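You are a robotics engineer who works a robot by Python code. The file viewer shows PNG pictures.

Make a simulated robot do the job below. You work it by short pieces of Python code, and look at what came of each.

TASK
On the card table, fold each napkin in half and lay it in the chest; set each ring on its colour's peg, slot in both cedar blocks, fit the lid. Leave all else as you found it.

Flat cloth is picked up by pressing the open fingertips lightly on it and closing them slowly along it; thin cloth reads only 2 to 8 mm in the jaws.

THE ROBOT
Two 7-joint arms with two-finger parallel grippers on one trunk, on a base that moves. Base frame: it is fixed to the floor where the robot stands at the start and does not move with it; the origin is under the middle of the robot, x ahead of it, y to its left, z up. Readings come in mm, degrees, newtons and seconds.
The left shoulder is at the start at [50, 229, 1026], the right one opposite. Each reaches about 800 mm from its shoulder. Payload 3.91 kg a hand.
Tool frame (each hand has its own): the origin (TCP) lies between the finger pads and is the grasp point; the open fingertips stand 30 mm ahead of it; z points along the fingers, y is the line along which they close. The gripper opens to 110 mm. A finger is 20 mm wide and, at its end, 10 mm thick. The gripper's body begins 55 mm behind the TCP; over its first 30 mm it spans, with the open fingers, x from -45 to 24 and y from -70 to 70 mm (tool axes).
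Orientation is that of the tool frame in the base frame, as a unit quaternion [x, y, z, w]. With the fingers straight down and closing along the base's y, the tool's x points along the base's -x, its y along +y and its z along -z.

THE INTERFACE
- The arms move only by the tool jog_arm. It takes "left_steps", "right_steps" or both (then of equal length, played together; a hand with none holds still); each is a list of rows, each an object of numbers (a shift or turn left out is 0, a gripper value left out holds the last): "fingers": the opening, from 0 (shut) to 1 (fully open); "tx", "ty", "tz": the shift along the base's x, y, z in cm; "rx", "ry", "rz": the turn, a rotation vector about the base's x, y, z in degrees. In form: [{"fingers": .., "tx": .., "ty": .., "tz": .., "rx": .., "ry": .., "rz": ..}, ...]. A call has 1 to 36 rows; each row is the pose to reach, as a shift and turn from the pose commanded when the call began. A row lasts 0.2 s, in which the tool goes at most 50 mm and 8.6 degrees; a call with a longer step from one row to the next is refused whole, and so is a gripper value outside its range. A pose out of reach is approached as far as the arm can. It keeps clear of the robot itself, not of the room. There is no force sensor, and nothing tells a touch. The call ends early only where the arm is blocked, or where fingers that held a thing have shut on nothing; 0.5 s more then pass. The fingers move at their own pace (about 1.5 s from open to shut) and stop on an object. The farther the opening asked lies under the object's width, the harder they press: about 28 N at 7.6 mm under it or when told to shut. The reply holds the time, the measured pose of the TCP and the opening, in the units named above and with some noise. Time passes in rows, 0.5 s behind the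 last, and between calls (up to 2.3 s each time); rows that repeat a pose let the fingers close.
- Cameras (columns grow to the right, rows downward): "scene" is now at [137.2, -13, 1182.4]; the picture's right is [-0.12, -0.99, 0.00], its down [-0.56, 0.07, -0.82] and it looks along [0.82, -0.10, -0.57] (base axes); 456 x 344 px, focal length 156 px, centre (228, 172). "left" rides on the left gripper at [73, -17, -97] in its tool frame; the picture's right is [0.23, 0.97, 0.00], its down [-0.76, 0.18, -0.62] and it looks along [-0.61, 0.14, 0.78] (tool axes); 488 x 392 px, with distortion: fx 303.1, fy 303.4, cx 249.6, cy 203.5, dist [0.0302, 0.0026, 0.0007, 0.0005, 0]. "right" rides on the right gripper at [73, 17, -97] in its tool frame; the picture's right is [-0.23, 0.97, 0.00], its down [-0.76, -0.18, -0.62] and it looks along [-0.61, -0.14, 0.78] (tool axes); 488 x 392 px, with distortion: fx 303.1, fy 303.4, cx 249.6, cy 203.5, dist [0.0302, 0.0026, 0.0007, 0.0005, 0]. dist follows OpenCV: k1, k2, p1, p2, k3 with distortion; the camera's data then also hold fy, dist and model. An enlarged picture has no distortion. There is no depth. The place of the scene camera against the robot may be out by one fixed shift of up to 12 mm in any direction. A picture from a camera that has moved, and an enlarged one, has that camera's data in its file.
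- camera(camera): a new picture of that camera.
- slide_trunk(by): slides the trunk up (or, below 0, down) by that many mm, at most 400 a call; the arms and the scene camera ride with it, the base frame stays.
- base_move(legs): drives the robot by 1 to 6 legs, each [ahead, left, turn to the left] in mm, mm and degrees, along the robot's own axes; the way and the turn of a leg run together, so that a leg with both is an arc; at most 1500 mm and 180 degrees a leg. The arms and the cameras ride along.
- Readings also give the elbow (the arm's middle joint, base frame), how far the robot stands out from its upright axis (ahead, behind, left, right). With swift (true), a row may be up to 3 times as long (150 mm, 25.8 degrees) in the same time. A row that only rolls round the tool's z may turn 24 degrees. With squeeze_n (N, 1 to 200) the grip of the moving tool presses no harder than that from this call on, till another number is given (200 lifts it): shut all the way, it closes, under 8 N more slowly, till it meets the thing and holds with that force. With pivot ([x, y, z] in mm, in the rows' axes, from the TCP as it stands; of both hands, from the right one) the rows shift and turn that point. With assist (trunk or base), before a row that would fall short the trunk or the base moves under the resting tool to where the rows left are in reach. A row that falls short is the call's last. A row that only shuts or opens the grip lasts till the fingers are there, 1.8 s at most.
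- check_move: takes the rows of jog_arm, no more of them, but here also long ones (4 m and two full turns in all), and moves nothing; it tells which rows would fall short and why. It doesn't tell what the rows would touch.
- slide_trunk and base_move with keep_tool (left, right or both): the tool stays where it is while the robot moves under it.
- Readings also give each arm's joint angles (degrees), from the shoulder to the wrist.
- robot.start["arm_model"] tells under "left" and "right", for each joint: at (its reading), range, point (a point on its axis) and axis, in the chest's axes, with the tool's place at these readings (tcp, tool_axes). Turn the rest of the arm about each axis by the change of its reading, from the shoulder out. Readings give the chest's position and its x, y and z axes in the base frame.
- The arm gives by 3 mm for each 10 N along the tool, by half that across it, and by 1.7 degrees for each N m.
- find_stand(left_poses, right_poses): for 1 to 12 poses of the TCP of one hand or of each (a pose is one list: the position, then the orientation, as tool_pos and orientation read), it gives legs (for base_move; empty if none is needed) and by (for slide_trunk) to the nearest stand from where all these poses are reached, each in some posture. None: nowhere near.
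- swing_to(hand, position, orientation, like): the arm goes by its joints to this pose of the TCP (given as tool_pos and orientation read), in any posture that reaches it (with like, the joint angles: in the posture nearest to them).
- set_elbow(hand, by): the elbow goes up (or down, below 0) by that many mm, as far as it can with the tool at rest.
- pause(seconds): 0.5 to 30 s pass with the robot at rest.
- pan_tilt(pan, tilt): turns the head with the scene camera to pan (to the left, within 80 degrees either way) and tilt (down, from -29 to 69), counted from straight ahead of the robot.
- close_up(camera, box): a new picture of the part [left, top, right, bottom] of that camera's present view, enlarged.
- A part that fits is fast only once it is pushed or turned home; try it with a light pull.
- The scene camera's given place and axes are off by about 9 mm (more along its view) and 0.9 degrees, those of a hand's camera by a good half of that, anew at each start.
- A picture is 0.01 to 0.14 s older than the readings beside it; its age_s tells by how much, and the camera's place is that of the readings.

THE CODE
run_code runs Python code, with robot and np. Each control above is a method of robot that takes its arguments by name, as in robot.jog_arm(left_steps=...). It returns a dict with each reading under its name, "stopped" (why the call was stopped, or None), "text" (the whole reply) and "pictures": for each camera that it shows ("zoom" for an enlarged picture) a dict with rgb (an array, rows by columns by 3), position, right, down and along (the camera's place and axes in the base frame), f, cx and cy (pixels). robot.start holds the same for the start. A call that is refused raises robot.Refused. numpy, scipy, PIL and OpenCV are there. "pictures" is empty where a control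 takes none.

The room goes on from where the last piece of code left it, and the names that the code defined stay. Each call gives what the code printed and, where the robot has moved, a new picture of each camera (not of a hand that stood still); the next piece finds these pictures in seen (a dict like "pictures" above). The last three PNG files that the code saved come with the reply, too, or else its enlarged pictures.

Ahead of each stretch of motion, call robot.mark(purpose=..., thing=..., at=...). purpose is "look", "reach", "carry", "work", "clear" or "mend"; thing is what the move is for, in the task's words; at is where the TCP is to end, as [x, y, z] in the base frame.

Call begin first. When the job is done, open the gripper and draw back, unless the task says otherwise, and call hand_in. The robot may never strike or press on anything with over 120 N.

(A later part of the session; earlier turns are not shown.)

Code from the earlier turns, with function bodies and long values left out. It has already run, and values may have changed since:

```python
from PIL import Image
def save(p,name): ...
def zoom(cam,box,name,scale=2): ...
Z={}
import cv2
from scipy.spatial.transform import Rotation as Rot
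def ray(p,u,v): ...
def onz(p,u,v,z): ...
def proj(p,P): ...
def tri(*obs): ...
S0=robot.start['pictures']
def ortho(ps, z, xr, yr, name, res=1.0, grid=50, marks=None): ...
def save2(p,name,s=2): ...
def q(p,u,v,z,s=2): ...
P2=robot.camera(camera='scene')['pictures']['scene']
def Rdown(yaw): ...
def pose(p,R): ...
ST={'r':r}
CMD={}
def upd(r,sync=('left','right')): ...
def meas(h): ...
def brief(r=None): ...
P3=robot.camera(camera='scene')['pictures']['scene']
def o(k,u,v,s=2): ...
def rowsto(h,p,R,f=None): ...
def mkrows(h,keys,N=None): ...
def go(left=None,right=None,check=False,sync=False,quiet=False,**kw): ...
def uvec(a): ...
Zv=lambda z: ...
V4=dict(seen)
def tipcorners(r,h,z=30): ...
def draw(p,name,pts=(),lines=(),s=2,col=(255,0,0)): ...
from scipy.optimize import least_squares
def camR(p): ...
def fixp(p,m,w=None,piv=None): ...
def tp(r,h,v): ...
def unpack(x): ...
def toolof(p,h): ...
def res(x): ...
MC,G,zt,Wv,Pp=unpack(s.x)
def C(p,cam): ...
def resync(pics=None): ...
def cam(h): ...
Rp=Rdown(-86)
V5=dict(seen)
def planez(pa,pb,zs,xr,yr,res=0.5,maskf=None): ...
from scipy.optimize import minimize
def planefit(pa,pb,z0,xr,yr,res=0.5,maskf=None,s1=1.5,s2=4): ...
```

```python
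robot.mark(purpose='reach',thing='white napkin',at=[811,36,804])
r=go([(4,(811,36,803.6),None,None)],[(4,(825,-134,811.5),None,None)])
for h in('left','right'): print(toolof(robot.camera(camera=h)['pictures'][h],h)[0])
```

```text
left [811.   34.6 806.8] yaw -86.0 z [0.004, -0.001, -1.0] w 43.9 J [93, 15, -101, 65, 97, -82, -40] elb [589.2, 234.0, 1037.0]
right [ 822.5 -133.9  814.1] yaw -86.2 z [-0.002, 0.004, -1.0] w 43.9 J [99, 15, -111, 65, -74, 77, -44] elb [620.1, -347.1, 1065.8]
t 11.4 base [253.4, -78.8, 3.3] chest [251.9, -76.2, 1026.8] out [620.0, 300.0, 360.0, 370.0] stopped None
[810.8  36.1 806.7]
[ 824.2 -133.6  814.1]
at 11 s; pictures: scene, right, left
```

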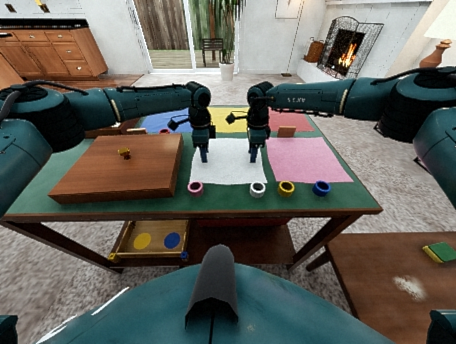

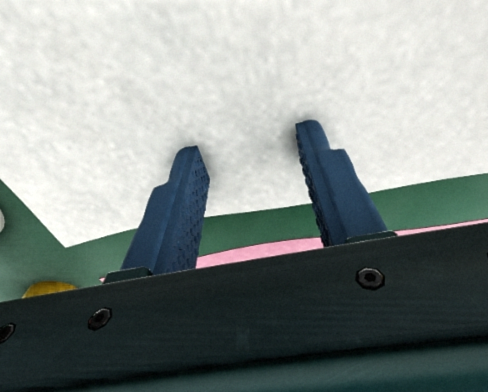

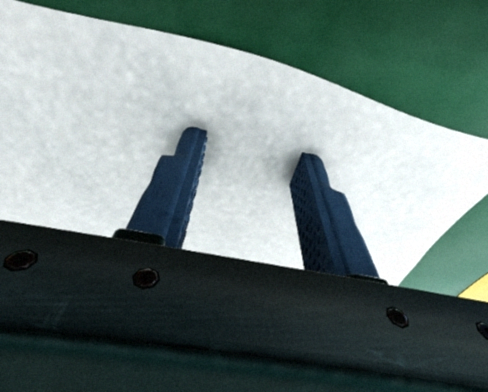

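```python
robot.mark(purpose='work',thing='white napkin',at=[811,36,806])
r=go([(8,(811,36,804.5),None,12),(9,None,None,0),(11,None,None,0)],[(8,(825,-134,812),None,12),(9,None,None,0),(11,None,None,0)])
Z['s6a']=zoom('scene',[180,120,280,195],'a.png')
```

```text
left [811.5  34.3 806.6] yaw -86.1 z [0.007, -0.004, -1.0] w 2.2 J [93, 15, -101, 65, 97, -81, -40] elb [589.2, 234.0, 1037.0]
right [ 823.2 -133.8  814. ] yaw -86.1 z [-0.002, 0.004, -1.0] w 1.8 J [99, 15, -111, 65, -74, 77, -44] elb [621.0, -346.9, 1065.9]
t 20.2 base [253.4, -78.8, 3.3] chest [252.1, -76.1, 1026.5] out [620.0, 300.0, 360.0, 360.0] stopped None
at 20 s; pictures: scene, right, left, a.png
```

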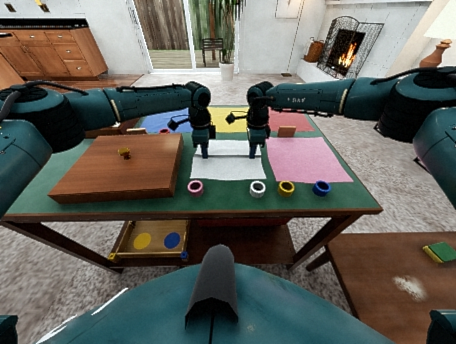

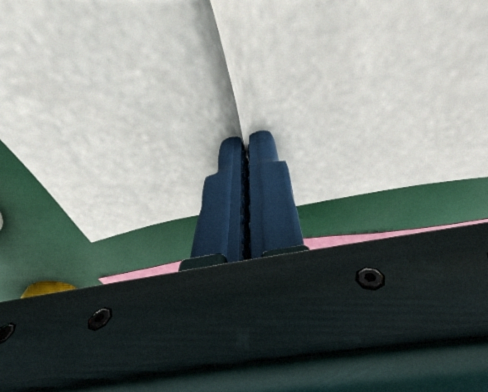

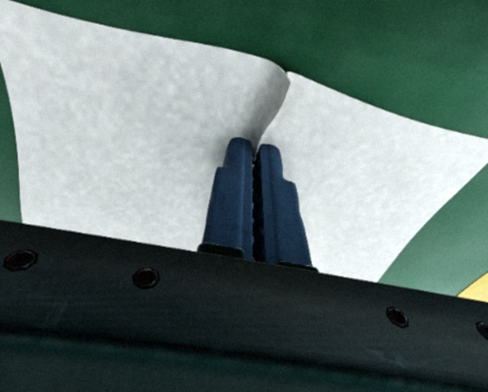

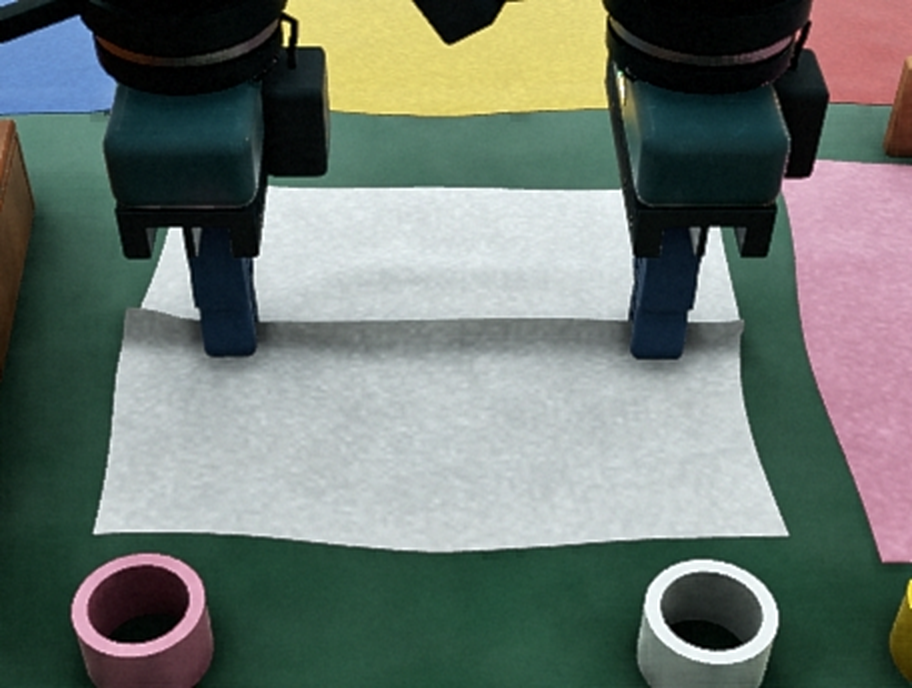

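```python
robot.mark(purpose='work',thing='white napkin',at=[790,35,1015])
r=go([(7,(811,36,925),None,None),(12,(790,34.5,1015),None,None)],[(7,(825,-134,932.5),None,None),(12,(804,-135.5,1022.5),None,None)])
Z['s7a']=zoom('scene',[150,60,310,181],'a.png')
ZT=780
ortho([C(seen['scene'],'scene'),C(P3,'scene')],ZT,(450,1400),(-600,800),'b.png',res=1.3,grid=100)
```

```text
left [ 790.    32.5 1015. ] yaw -86.0 z [0.004, -0.001, -1.0] w 2.1 J [112, 14, -93, 61, 107, -102, -41] elb [570.2, 225.9, 1136.2]
right [ 802.3 -135.9 1023. ] yaw -86.0 z [-0.004, 0.004, -1.0] w 1.8 J [118, 14, -104, 60, -64, 98, -46] elb [591.0, -344.0, 1161.9]
t 23.2 base [253.4, -78.8, 3.3] chest [252.5, -76.0, 1025.2] out [600.0, 300.0, 350.0, 360.0] stopped None
at 23 s; pictures: scene, right, left, a.png, b.png
```

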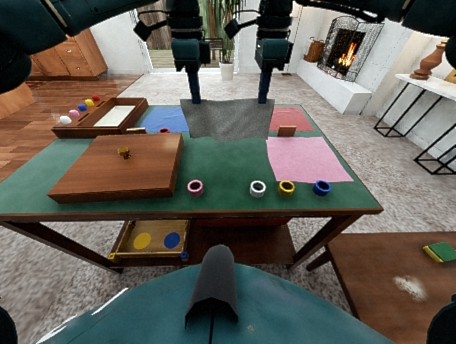

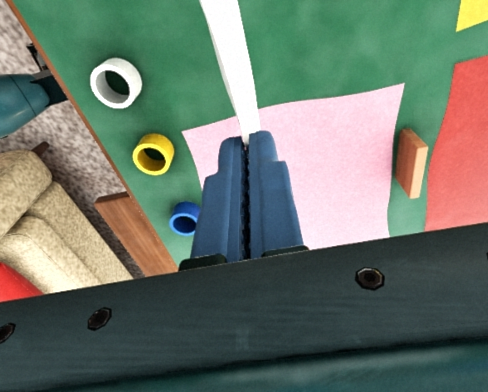

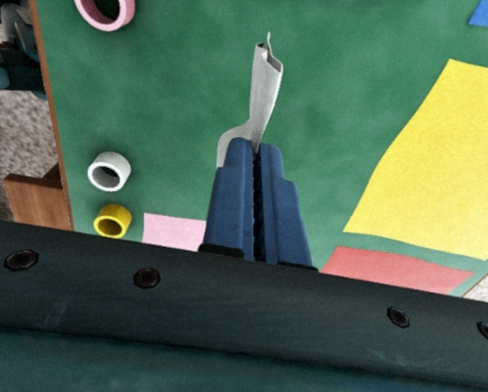

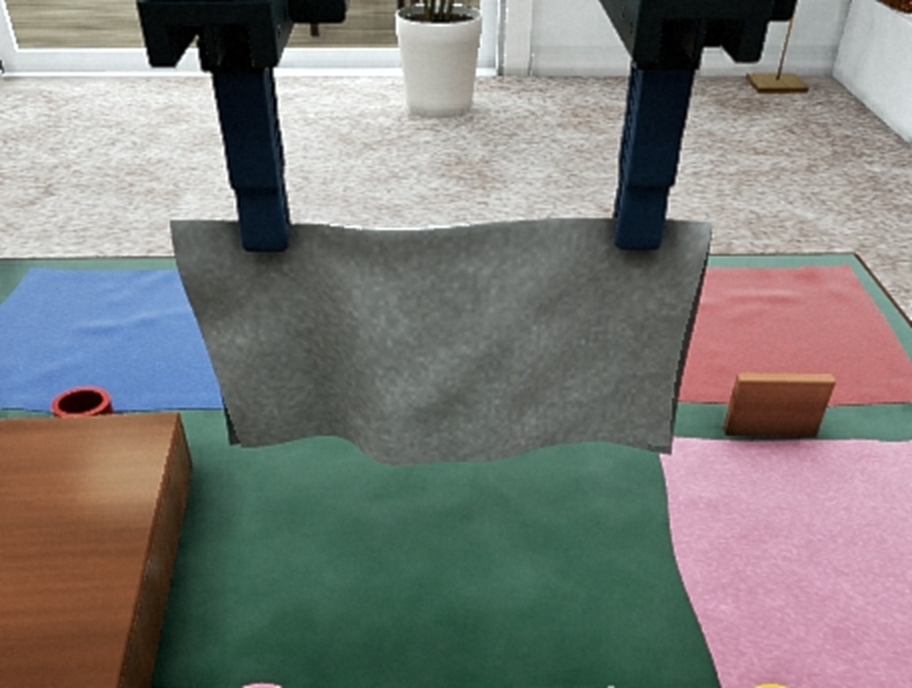

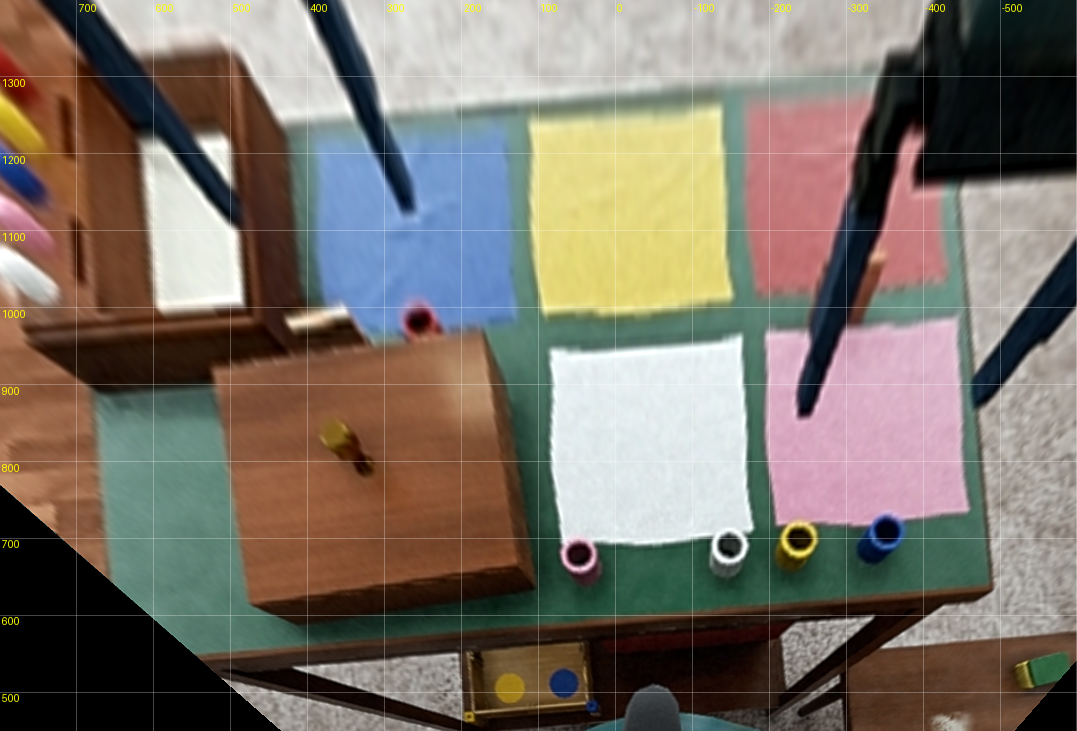

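```python
robot.mark(purpose='look',thing='the way to the chest',at=[790,35,1015])
r=upd(robot.pan_tilt(pan=72,tilt=22),sync=())
P4=C(robot.camera(camera='scene')['pictures']['scene'],'scene'); save2(P4,'a.png')
ortho([C(P2,'scene'),C(S0['scene'],'scene')],0,(-500,3000),(-1500,2500),'b.png',res=4,grid=500)
ortho([P4],0,(-500,3000),(-1500,2500),'c.png',res=4,grid=500)
```

```text
at 25 s; pictures: scene, a.png, b.png, c.png
```

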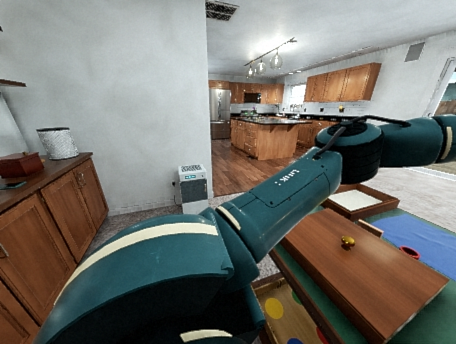

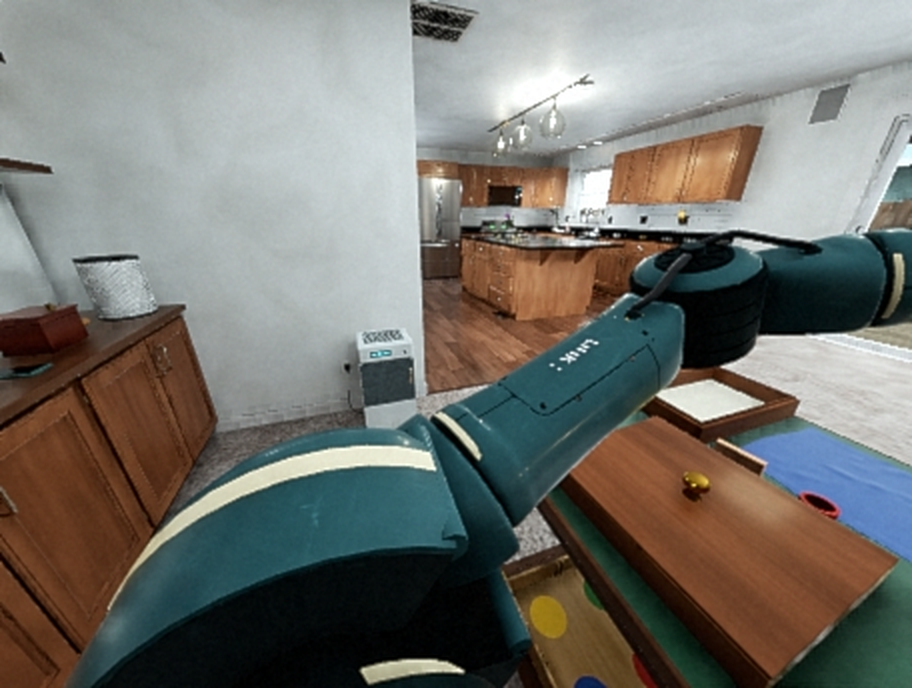

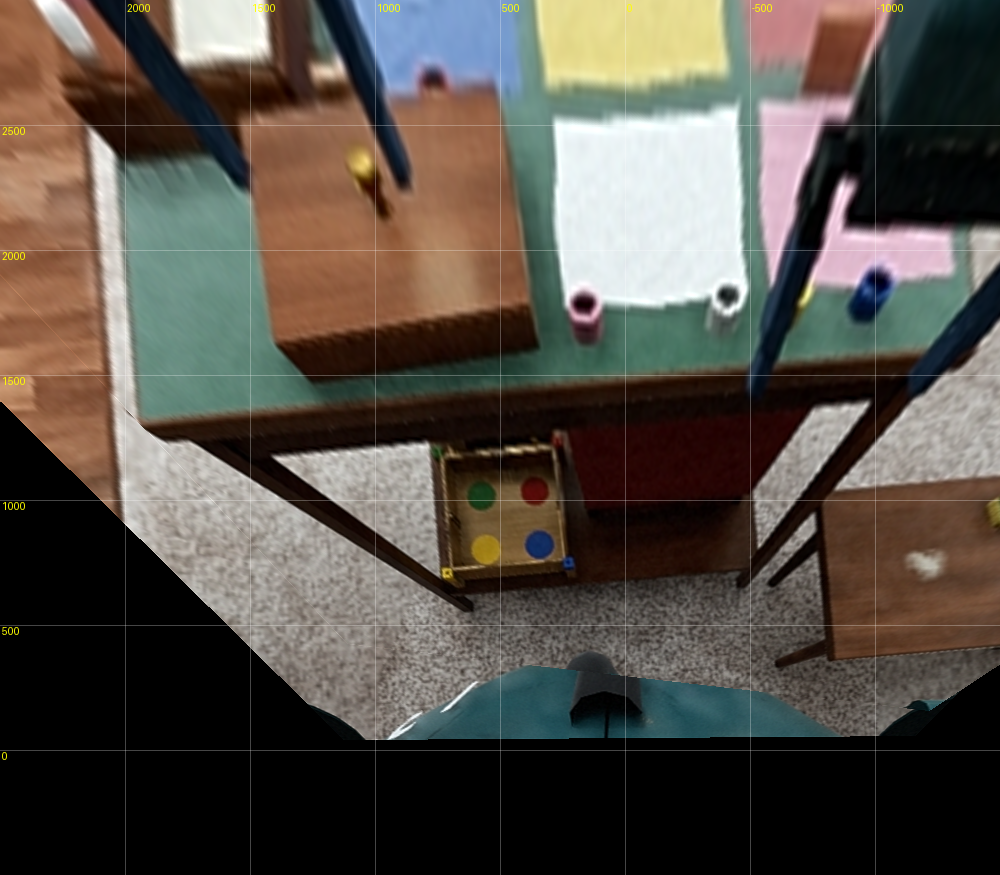

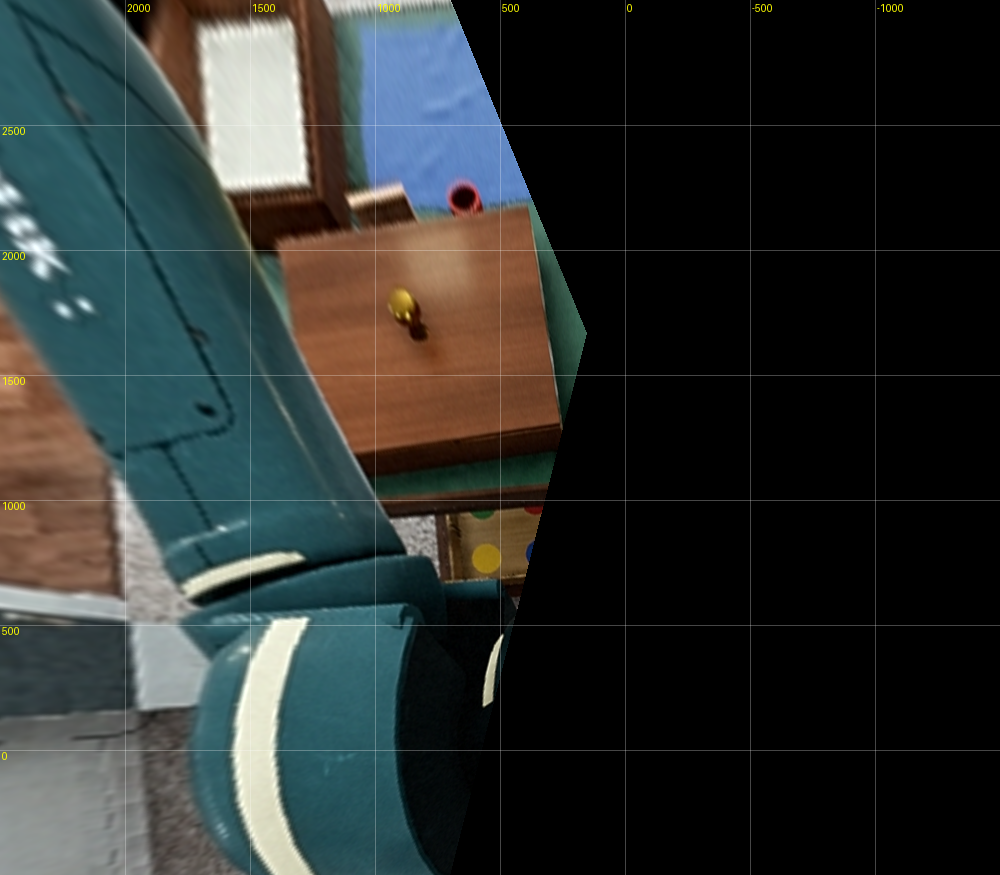

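```python
S=C(P2,'scene'); print('table corners',onz(S,44,164,780),onz(C(P3,'scene'),383,210,780), onz(C(Z['s1b'],'scene'),169,137,780),onz(C(Z['s0c'],'scene'),228,64,780))
print('chest',onz(C(Z['s1a'],'scene'),38,196,780),onz(C(Z['s1a'],'scene'),423,171,780),onz(C(Z['s0a'],'scene'),61,259,780))
TAB=np.array([[538,660],[628,-492],[1305,-440],[1215,712]],float)
COF=np.array([[700,-500],[280,-505],[280,-1500],[700,-1500]],float)
def dpoly(p,P):
    d=1e9
    for a,b in zip(P,np.roll(P,-1,0)):
        t=np.clip((p-a)@(b-a)/((b-a)@(b-a)),0,1); d=min(d,np.linalg.norm(p-a-t*(b-a)))
    return d
def basepose():
    r=ST['r']; A=np.array(r['chest axes']); return np.array([r['chest position'][0],r['chest position'][1],np.degrees(np.arctan2(A[0,1],A[0,0]))])
def R2(a): a=np.radians(a); return np.array([[np.cos(a),-np.sin(a)],[np.sin(a),np.cos(a)]])
def legs_to(poses,start=None,show=True):
    cur=basepose() if start is None else np.array(start,float); legs=[]; mins=[]
    for q in poses:
        q=np.array(q,float); th=q[2]-cur[2]; th=(th+180)%360-180; d=R2(-cur[2])@(q[:2]-cur[:2]); h=np.radians(th)/2
        k=1 if abs(h)<1e-6 else h/np.sin(h); v=k*R2(-th/2)@d; legs.append([float(v[0]),float(v[1]),float(th)])
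        pts=[]
        for s in np.linspace(0,1,40):
            hh=h*s; kk=1 if abs(hh)<1e-6 else np.sin(hh)/hh; pts.append(cur[:2]+R2(cur[2]+th*s/2)@v*s*kk)
        mins.append((round(min(dpoly(p,TAB) for p in pts)),round(min(dpoly(p,COF) for p in pts)))); cur=q
    if show: print('legs',np.round(legs,1).tolist(),'clear(table,coffee)',mins)
    return legs
for V in [(215,620,-8),(300,880,-41),(230,760,-20),(250,820,-30)]:
    legs_to([V,(1020,985,-86)])
legs_to([(222,640,3.5),(515,980,-86),(1020,990,-86)])
```

```text
table corners [523.6 642.  780. ] [ 631.  -488.5  780. ] [522.3 650.7 780. ] [1317.3 -435.5  780. ]
chest [879.9 671.7 780. ] [1219.4  427.1  780. ] [885.6 665.9 780. ]
legs [[-65.3, 695.1, -11.4], [305.1, 906.0, -78.0]] clear(table,coffee) [(325, 430), (235, 1127)]
legs [[-269.5, 943.9, -44.4], [233.2, 709.3, -45.0]] clear(table,coffee) [(304, 430), (287, 1385)]
legs [[-143.7, 829.8, -23.4], [312.7, 810.4, -66.0]] clear(table,coffee) [(320, 430), (280, 1266)]
legs [[-211.3, 883.9, -33.4], [279.1, 770.7, -56.0]] clear(table,coffee) [(320, 430), (287, 1325)]
legs [[12.9, 716.5, 0.1], [-4.3, 497.9, -89.5], [25.3, 504.5, 0.0]] clear(table,coffee) [(317, 430), (317, 1146), (292, 1482)]
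at 25 s; pictures: none, as the robot has not moved
```

```python
TAB=np.array([[522,650],[631,-489],[1317,-435],[1210,703]],float)
robot.mark(purpose='carry',thing='white napkin',at=[1130,450,1015])
r=upd(robot.pan_tilt(pan=0,tilt=46),sync=())
legs=legs_to([(250,860,-33),(1020,990,-86)])
r=upd(robot.base_move(legs=legs)); brief(); print(r['text'][:300])
```

```text
legs [[-245.3, 919.8, -36.4], [289.0, 756.1, -53.0]] clear(table,coffee) [(318, 430), (301, 1365)]
left [1153.9  461.4 1014.8] yaw -174.2 z [-0.004, -0.004, -1.0] w 2.1 J [111, 14, -93, 61, 107, -102, -41] elb [1341.1, 687.9, 1136.2]
right [ 985.6  444.  1022.9] yaw -174.0 z [0.004, 0.004, -1.0] w 1.8 J [118, 14, -104, 60, -64, 98, -46] elb [771.1, 648.0, 1162.0]
t 42.0 base [1029.2, 993.6, -84.5] chest [1027.0, 995.5, 1025.2] out [600.0, 300.0, 350.0, 360.0] stopped None
time: 42.0
left_tool_pos: [1153.9, 461.4, 1014.8]
left_orientation: [0.999, 0.051, -0.002, 0.002]
left_grip_width: 2.1
left_joint angles: [111.4, 13.8, -92.7, 61.0, 107.2, -101.8, -41.0]
left_elbow: [1341.1, 687.9, 1136.2]
right_tool_pos: [985.6, 444.0, 1022.9]
right_orientation: [0.999, 0.052, 0.00
at 42 s; pictures: scene, right, left
```

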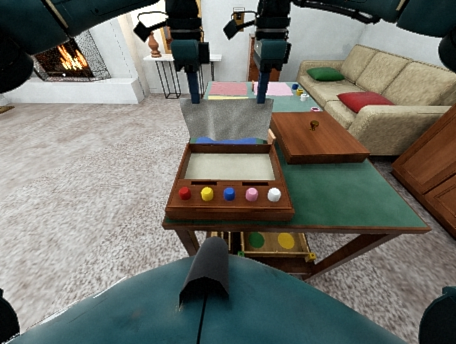

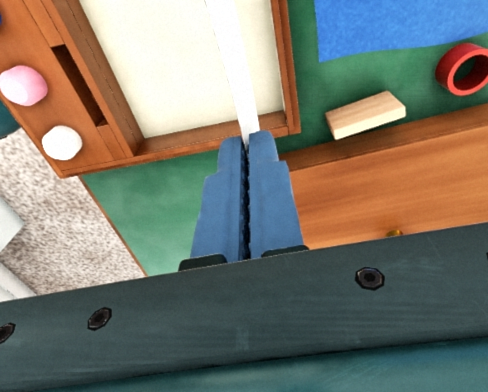

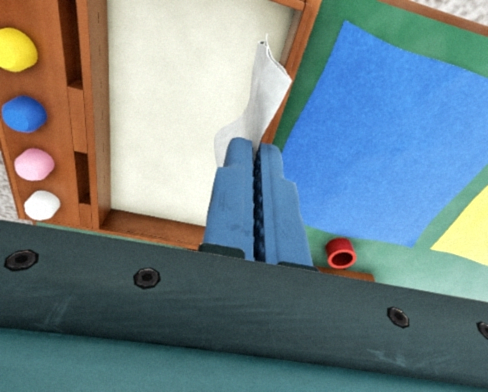

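```python
V8=dict(seen); R8=ST['r']; print(R8['head pan, tilt'])
Z['s8a']=zoom('scene',[160,125,300,231],'a.png')
Z['r8a']=zoom('right',[0,10,220,187],'b.png')
Z['r8b']=zoom('right',[240,10,488,209],'c.png')
```

```text
[0.1, 45.9]
at 42 s; pictures: a.png, b.png, c.png
```

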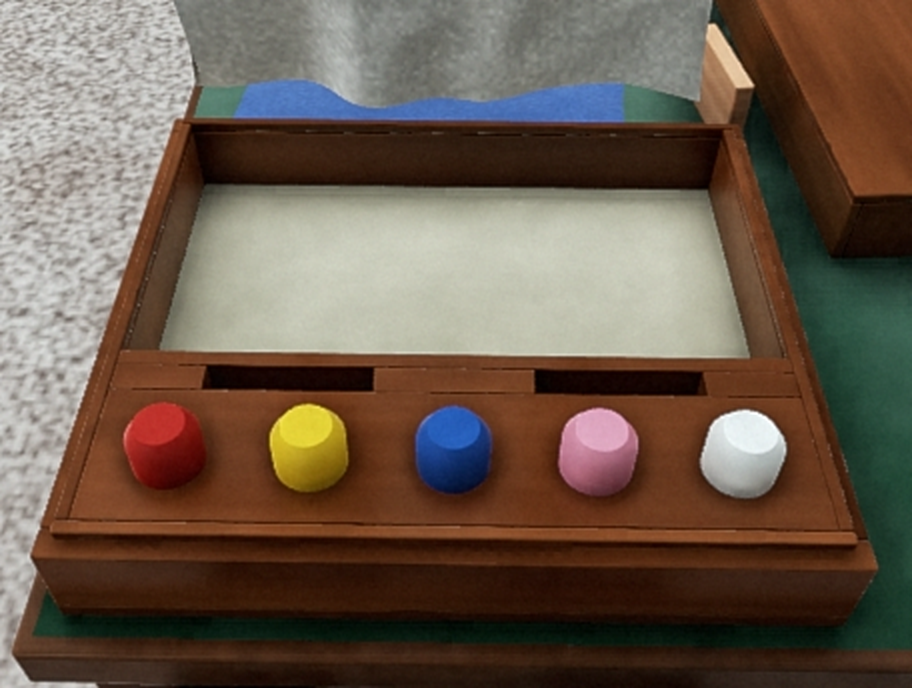

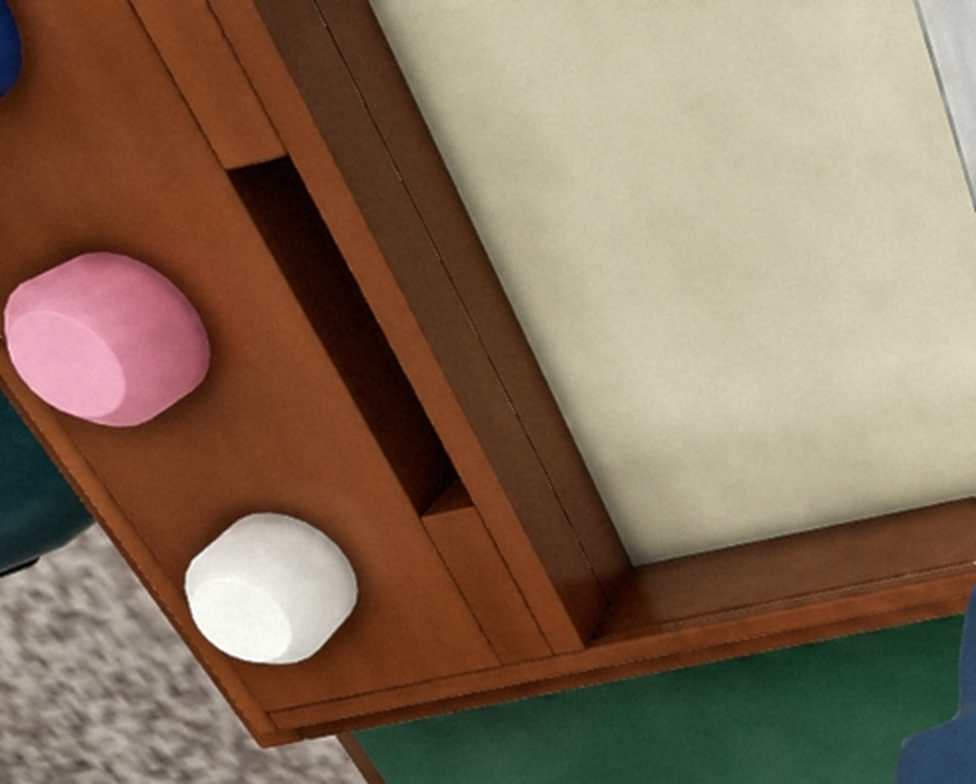

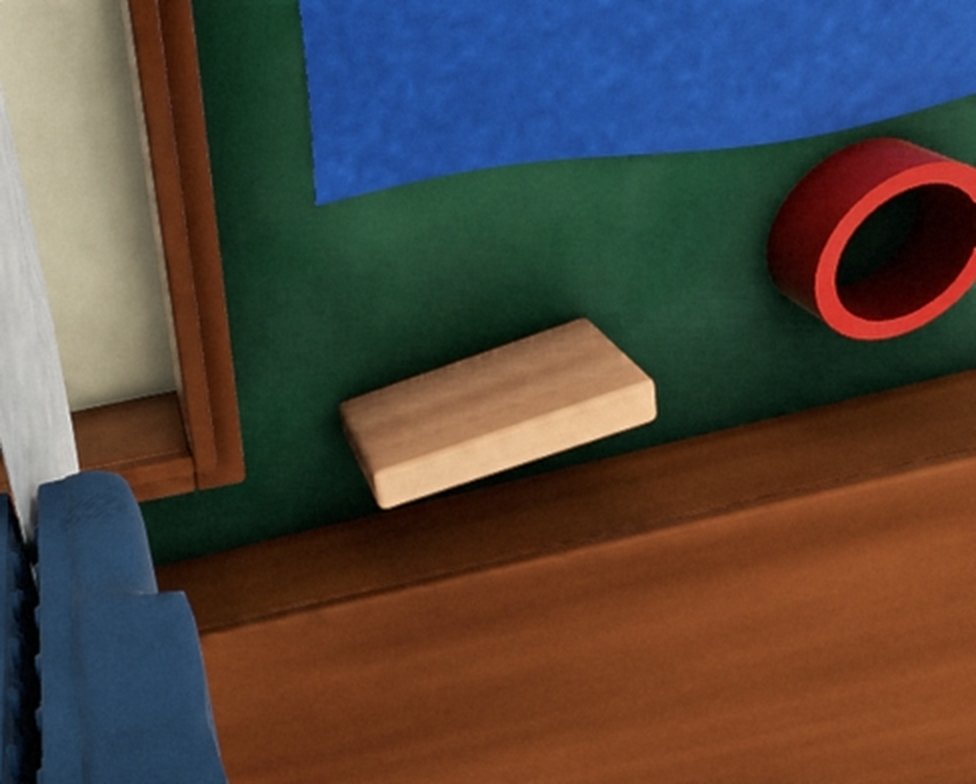

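```python
Z['l8a']=zoom('left',[0,0,310,249],'a.png')
Z['l8b']=zoom('left',[220,0,488,290],'b.png')
Z['s8b']=zoom('scene',[265,100,385,190],'c.png')
```

```text
at 42 s; pictures: a.png, b.png, c.png
```

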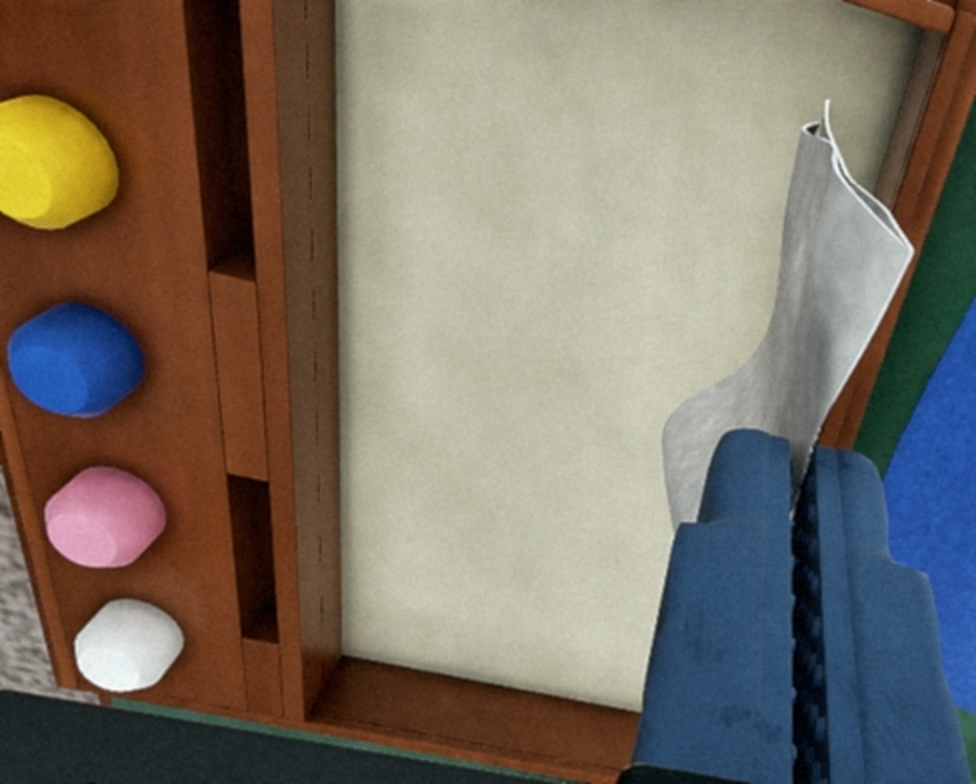

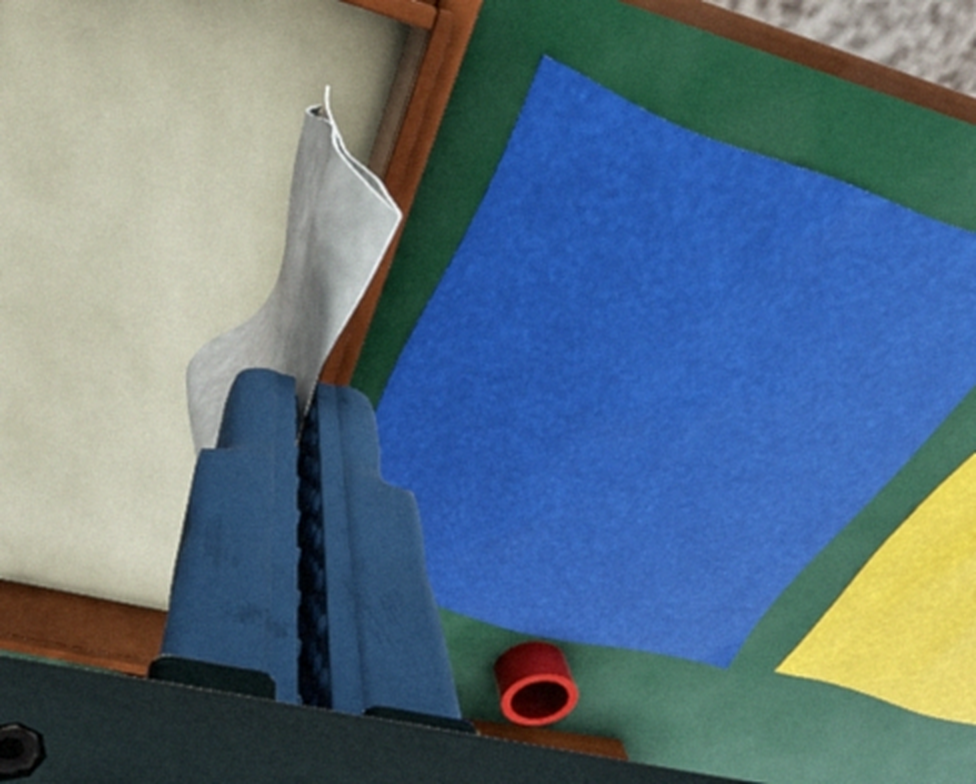

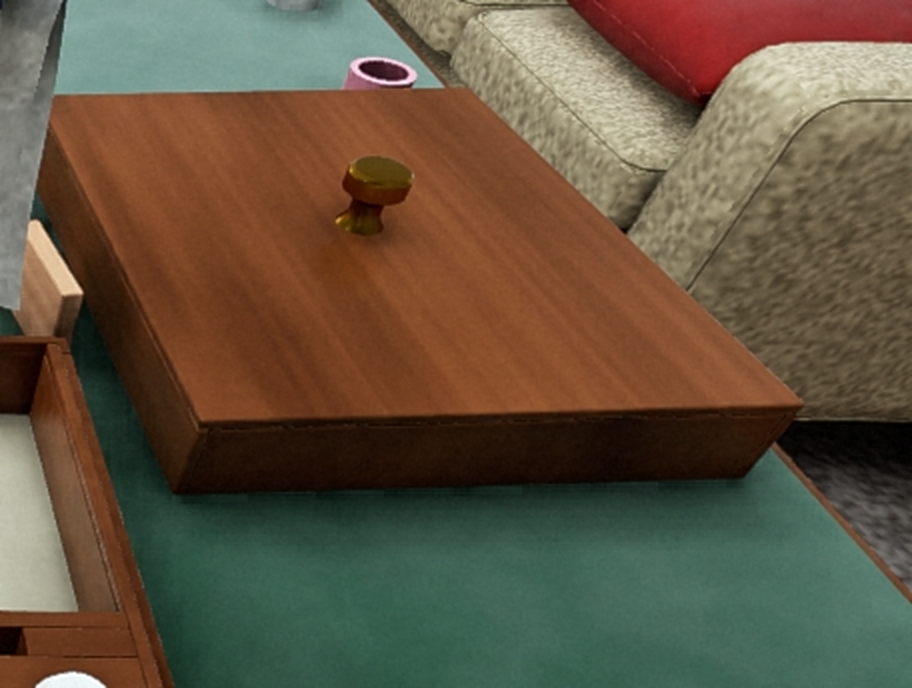

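```python
CN=['cx','cy','yaw','L','W','hs','Ll','Wl','hl','Lb','vB','vA','hf','hsh','vs0','vs1','us0','us1','vp','dp','hp']
c0=dict(cx=1050,cy=550,yaw=4,L=160,W=130,hs=47,Ll=154,Wl=124,hl=55,Lb=148,vB=-117,vA=48,hf=8,hsh=50,vs0=56,vs1=70,us0=35,us1=105,vp=95,dp=57,hp=80)
def cw(c,P,off=(0,0,0)):
    P=np.atleast_2d(np.array(P,float)); return Rot.from_euler('z',c['yaw'],degrees=True).apply(P)+[c['cx'],c['cy'],ZT]+np.array(off)
CO=[('s8a',31,556,'L,W,hs'),('s8a',879,568,'-L,W,hs'),('s8a',63,612,'L,W,0'),('s8a',842,625,'-L,W,0'),('s8a',51,527,'Ll,Wl,hl'),('s8a',857,539,'-Ll,Wl,hl'),
('s8a',204,184,'Lb,vB,hf'),('s8a',709,190,'-Lb,vB,hf'),('s8a',208,365,'us1,vs0,hsh'),('s8a',374,368,'us0,vs0,hsh'),('s8a',201,388,'us1,vs1,hsh'),('s8a',373,391,'us0,vs1,hsh'),
('s8a',534,369,'-us0,vs0,hsh'),('s8a',700,372,'-us1,vs0,hsh'),('s8a',535,393,'-us0,vs1,hsh'),('s8a',704,396,'-us1,vs1,hsh'),('s8a',130,350,'Lb,vA,hsh'),('s8a',786,359,'-Lb,vA,hsh'),
('s8a',155,431,'2*dp,vp,hp'),('s8a',305,433,'dp,vp,hp'),('s8a',453,434,'0,vp,hp'),('s8a',602,436,'-dp,vp,hp'),('s8a',751,437,'-2*dp,vp,hp'),
('r8a',227,170,'-us0,vs1,hsh'),('r8a',289,155,'-us0,vs0,hsh'),('r8a',421,516,'-us1,vs1,hsh'),('r8a',473,505,'-us1,vs0,hsh'),('r8a',633,566,'-Lb,vA,hf'),('r8a',584,647,'-Lb,vA,hsh'),('r8a',262,747,'-Ll,Wl,hl'),
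('r8a',67,364,'-dp,vp,hp'),('r8a',240,622,'-2*dp,vp,hp'),('r8b',245,481,'-L,-W,hs'),('r8b',215,487,'-Ll,-Wl,hl'),
('l8a',208,270,'us0,vs1,hsh'),('l8a',256,280,'us0,vs0,hsh'),('l8a',227,474,'-us0,vs1,hsh'),('l8a',269,480,'-us0,vs0,hsh'),('l8a',242,638,'-us1,vs1,hsh'),('l8a',278,642,'-us1,vs0,hsh'),
('l8a',342,656,'-Lb,vA,hf'),('l8a',305,721,'-Lb,vA,hsh'),('l8a',47,380,'0,vp,hp'),('l8a',82,538,'-dp,vp,hp'),('l8a',107,670,'-2*dp,vp,hp')]
CAMN={'s':'scene','l':'left','r':'right'}
def resc(x,CO=CO):
    c=dict(zip(CN,x)); w={k:x[len(CN)+6*i:len(CN)+6*i+6] for i,k in enumerate('slr')}; e=[]
    for k,u,v,ex in CO:
        p,u,v=o(k,u,v); q=fixp(p,MC[CAMN[k[0]]],w[k[0]]); X=cw(c,eval(ex,{},c))[0]
        e+=list((proj(q,X)[0]-[u,v])/p['f']*np.linalg.norm(X-q['position'])/0.4)
    e+=list(w['s'][:3]/3)+list(w['s'][3:]/0.25)+list((w['l'][:3]-[0,0,4])/[3,3,1.5])+list(w['l'][3:]/0.35)+list((w['r'][:3]-[0,0,-4])/[3,3,1.5])+list(w['r'][3:]/0.35)
    return np.array(e)
s=least_squares(resc,np.r_[[c0[k] for k in CN],np.zeros(18)],loss='soft_l1'); CH=dict(zip(CN,s.x)); W8={k:s.x[len(CN)+6*i:len(CN)+6*i+6] for i,k in enumerate('slr')}
print({k:round(float(v),1) for k,v in CH.items()}); print(W8); print(np.round(s.fun,1))
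def chestlines(c,off=(0,0,0)):
    def rect(u0,u1,v0,v1,h): return cw(c,[[u0,v0,h],[u1,v0,h],[u1,v1,h],[u0,v1,h],[u0,v0,h]],off)
    Ls=[rect(-c['L'],c['L'],-c['W'],c['W'],c['hs']),rect(-c['Ll'],c['Ll'],-c['Wl'],c['Wl'],c['hl']),rect(-c['Lb'],c['Lb'],c['vB'],c['vA'],c['hf']),rect(c['us0'],c['us1'],c['vs0'],c['vs1'],c['hsh']),rect(-c['us0'],-c['us1'],c['vs0'],c['vs1'],c['hsh'])]
    a=np.linspace(0,2*np.pi,25)
    for k in range(-2,3): Ls.append(cw(c,np.stack([k*c['dp']+9.5*np.cos(a),c['vp']+9.5*np.sin(a),0*a+c['hp']],1),off))
    return Ls
draw(fixp(Z['s8a'],MC['scene'],W8['s']),'a.png',lines=chestlines(CH),col=(0,255,255))
```

```text
{'cx': 1060.6, 'cy': 547.3, 'yaw': 4.8, 'L': 157.1, 'W': 135.2, 'hs': 45.6, 'Ll': 149.9, 'Wl': 127.4, 'hl': 53.7, 'Lb': 142.5, 'vB': -118.8, 'vA': 39.4, 'hf': 10.7, 'hsh': 52.0, 'vs0': 47.6, 'vs1': 60.4, 'us0': 33.9, 'us1': 104.6, 'vp': 97.1, 'dp': 55.9, 'hp': 73.4}
{'s': array([ 0.4,  1. ,  4.3,  0.9, -0.2, -0.1]), 'l': array([ 0.4, -1.4,  3.7, -0.3, -0.8,  0.3]), 'r': array([-0.8,  0.3, -5.4, -0. , -0.3,  0. ])}
[-1.4  0.  -2.   0.8  0.2  0.4 -0.6 -0.6 -2.2 -0.4  1.4 -0.4  1.2  0.4 -1.  -0.   0.4  0.4  0.3 -0.5  2.2  1.1 -0.7  0.3 -0.4  0.7  0.7 -0.2  0.   0.4  1.5
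 -0.3 -6.7 -0.6  0.3 -1.1  2.2 -0.9 -0.  -0.9  0.2  0.1 -0.2  0.2 -0.1  1.2  0.3  0.2 -0.2 -0.3 -0.5 -0.1  0.4 -0.5 -0.8  1.1  0.6 -0.2 -0.1 -2.7 -0.5  0.7
  0.9  0.5 -0.1  2.5  0.1 -5.4  0.3 -0.5 -0.6  1.   0.3 -0.6 -0.8  2.1  0.6 -0.4  0.7  2.6 -0.5 -0.2  0.1 -0.2  0.1 -2.8 -1.3  0.9  0.7 -0.6  0.1  0.3  1.4
  3.7 -0.8 -0.4  0.1 -0.5 -0.2 -0.7 -2.3  0.9 -0.3  0.1 -1.  -0.1 -1.   0.1]
at 42 s; pictures: a.png
```

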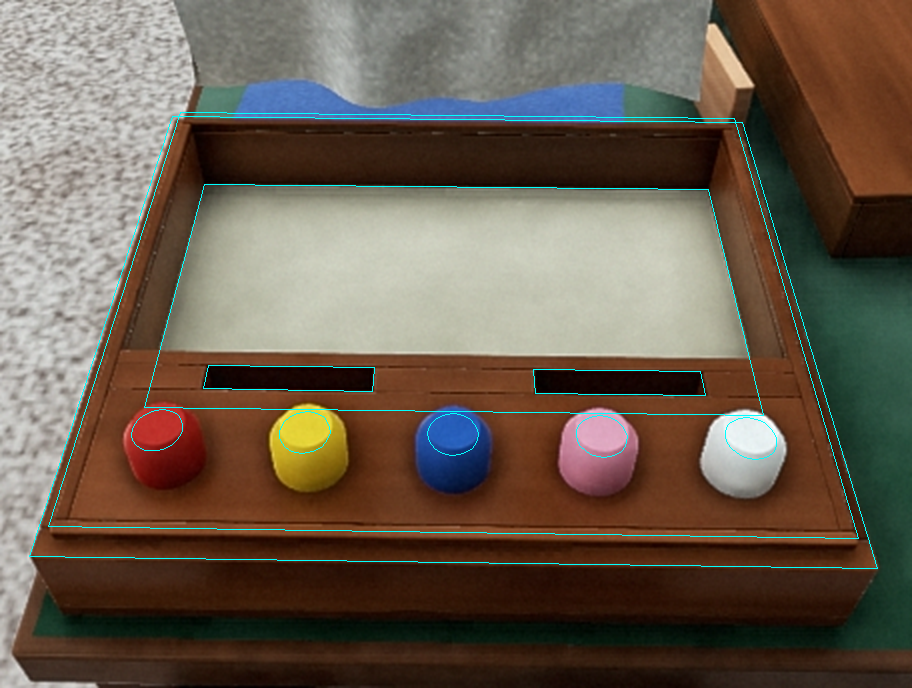

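```python
print(robot.check_move(left_steps=[dict(ty=-15)])['text'][:80],'|',robot.check_move(left_steps=[dict(ty=15)])['text'][:80])
resync(V8)
OFF={'left':np.array([0.4,-1.4,3.7]),'right':np.array([-0.8,0.3,-5.0])}
def laypose(h,u,v,hh,tilt,yaw0=-180):
    # fingertip at chest coords (u,v), hh above the table; top of the hand leans toward -v
    Rc=Rot.from_euler('z',CH['yaw'],degrees=True)
    R=Rc*Rot.from_euler('x',tilt,degrees=True)*Rdown(yaw0)
    tip=cw(CH,[u,v,hh])[0]-OFF[h]
    return tip-R.apply([0,0,30]),R
print(laypose('left',82,-81,14,15)[1].apply([0,0,1]))
UL,UR=82.5,-90
print(np.linalg.norm(CMD['left'][0]+OFF['left']-CMD['right'][0]-OFF['right']))
kl=[(6,*laypose('left',UL,5,180,0),None),(9,*laypose('left',UL,28,140,0),None)]
kr=[(6,*laypose('right',UR,5,180,0),None),(9,*laypose('right',UR,28,140,0),None)]
t=go(kl,kr,check=True)
if 'short' not in t:
    robot.mark(purpose='carry',thing='white napkin',at=laypose('left',UL,-81,14,15)[0].tolist())
    r=go(kl,kr)
    Z['s9a']=zoom('scene',[160,105,300,211],'a.png')
```

```text
left hand would fall short: row 1 (row 1: the arm is stretched; short by 80.0 mm | every row is in reach
[-0.   0.3 -1. ]
169.71991436644092
check: every row is in reach
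left [1139.2  582.5  946.8] yaw -175.2 z [-0.006, -0.004, -1.0] w 2.1 J [108, 28, -92, 101, 107, -93, -17] elb [1412.0, 710.9, 1113.9]
right [968.3 567.9 955.5] yaw -175.0 z [0.002, 0.002, -1.0] w 1.8 J [120, 31, -105, 103, -65, 86, -22] elb [685.9, 669.9, 1159.0]
t 44.5 base [1029.3, 993.6, -84.5] chest [1027.4, 995.5, 1025.3] out [480.0, 300.0, 410.0, 430.0] stopped None
at 45 s; pictures: scene, right, left, a.png
```

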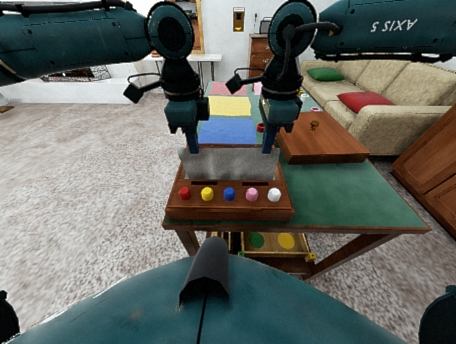

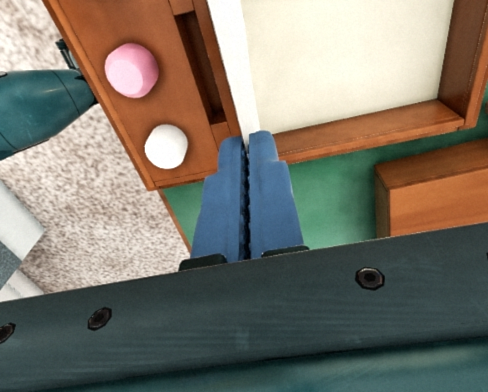

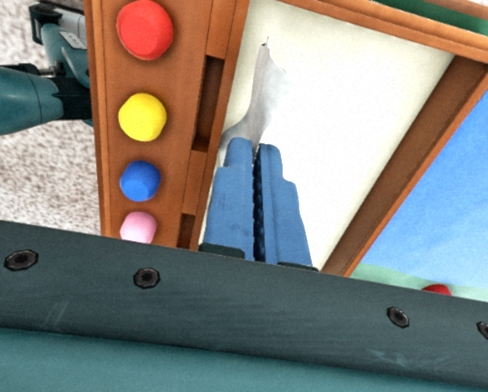

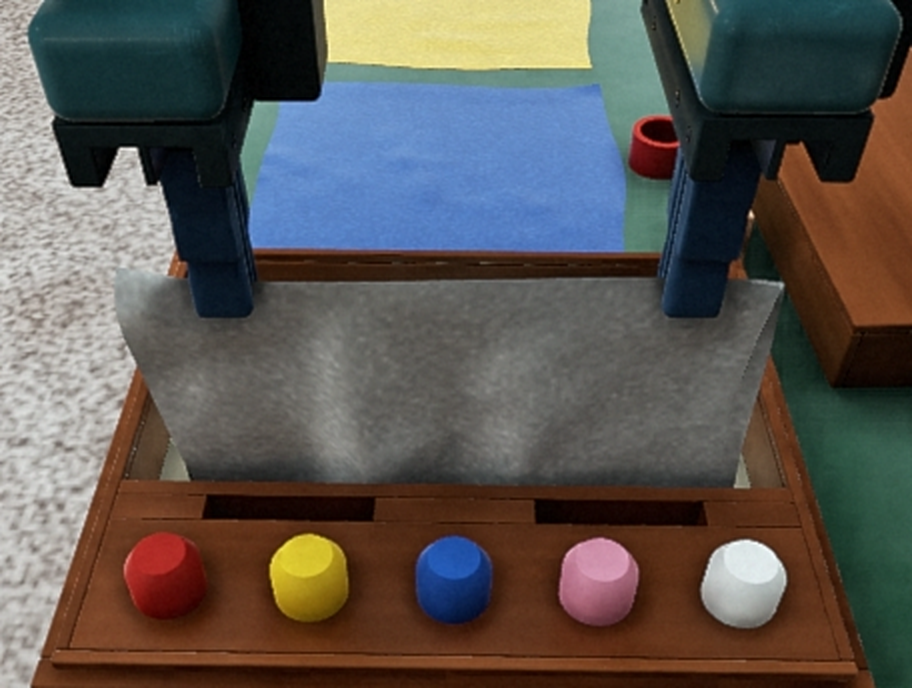

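```python
V9=dict(seen)
Z['r9a']=zoom('right',[60,0,310,201],'a.png')
Z['r9b']=zoom('right',[300,30,488,181],'b.png')
Z['l9a']=zoom('left',[70,0,300,260],'x.png'); Z['l9a']=zoom('left',[60,0,360,241],'c.png')
Z['l9b']=zoom('left',[338,0,488,120],'d.png')
Image.open('c.png').save('c.png');Image.open('b.png').save('b.png');Image.open('a.png').save('a.png')
```

```text
at 45 s; pictures: c.png, b.png, a.png
```

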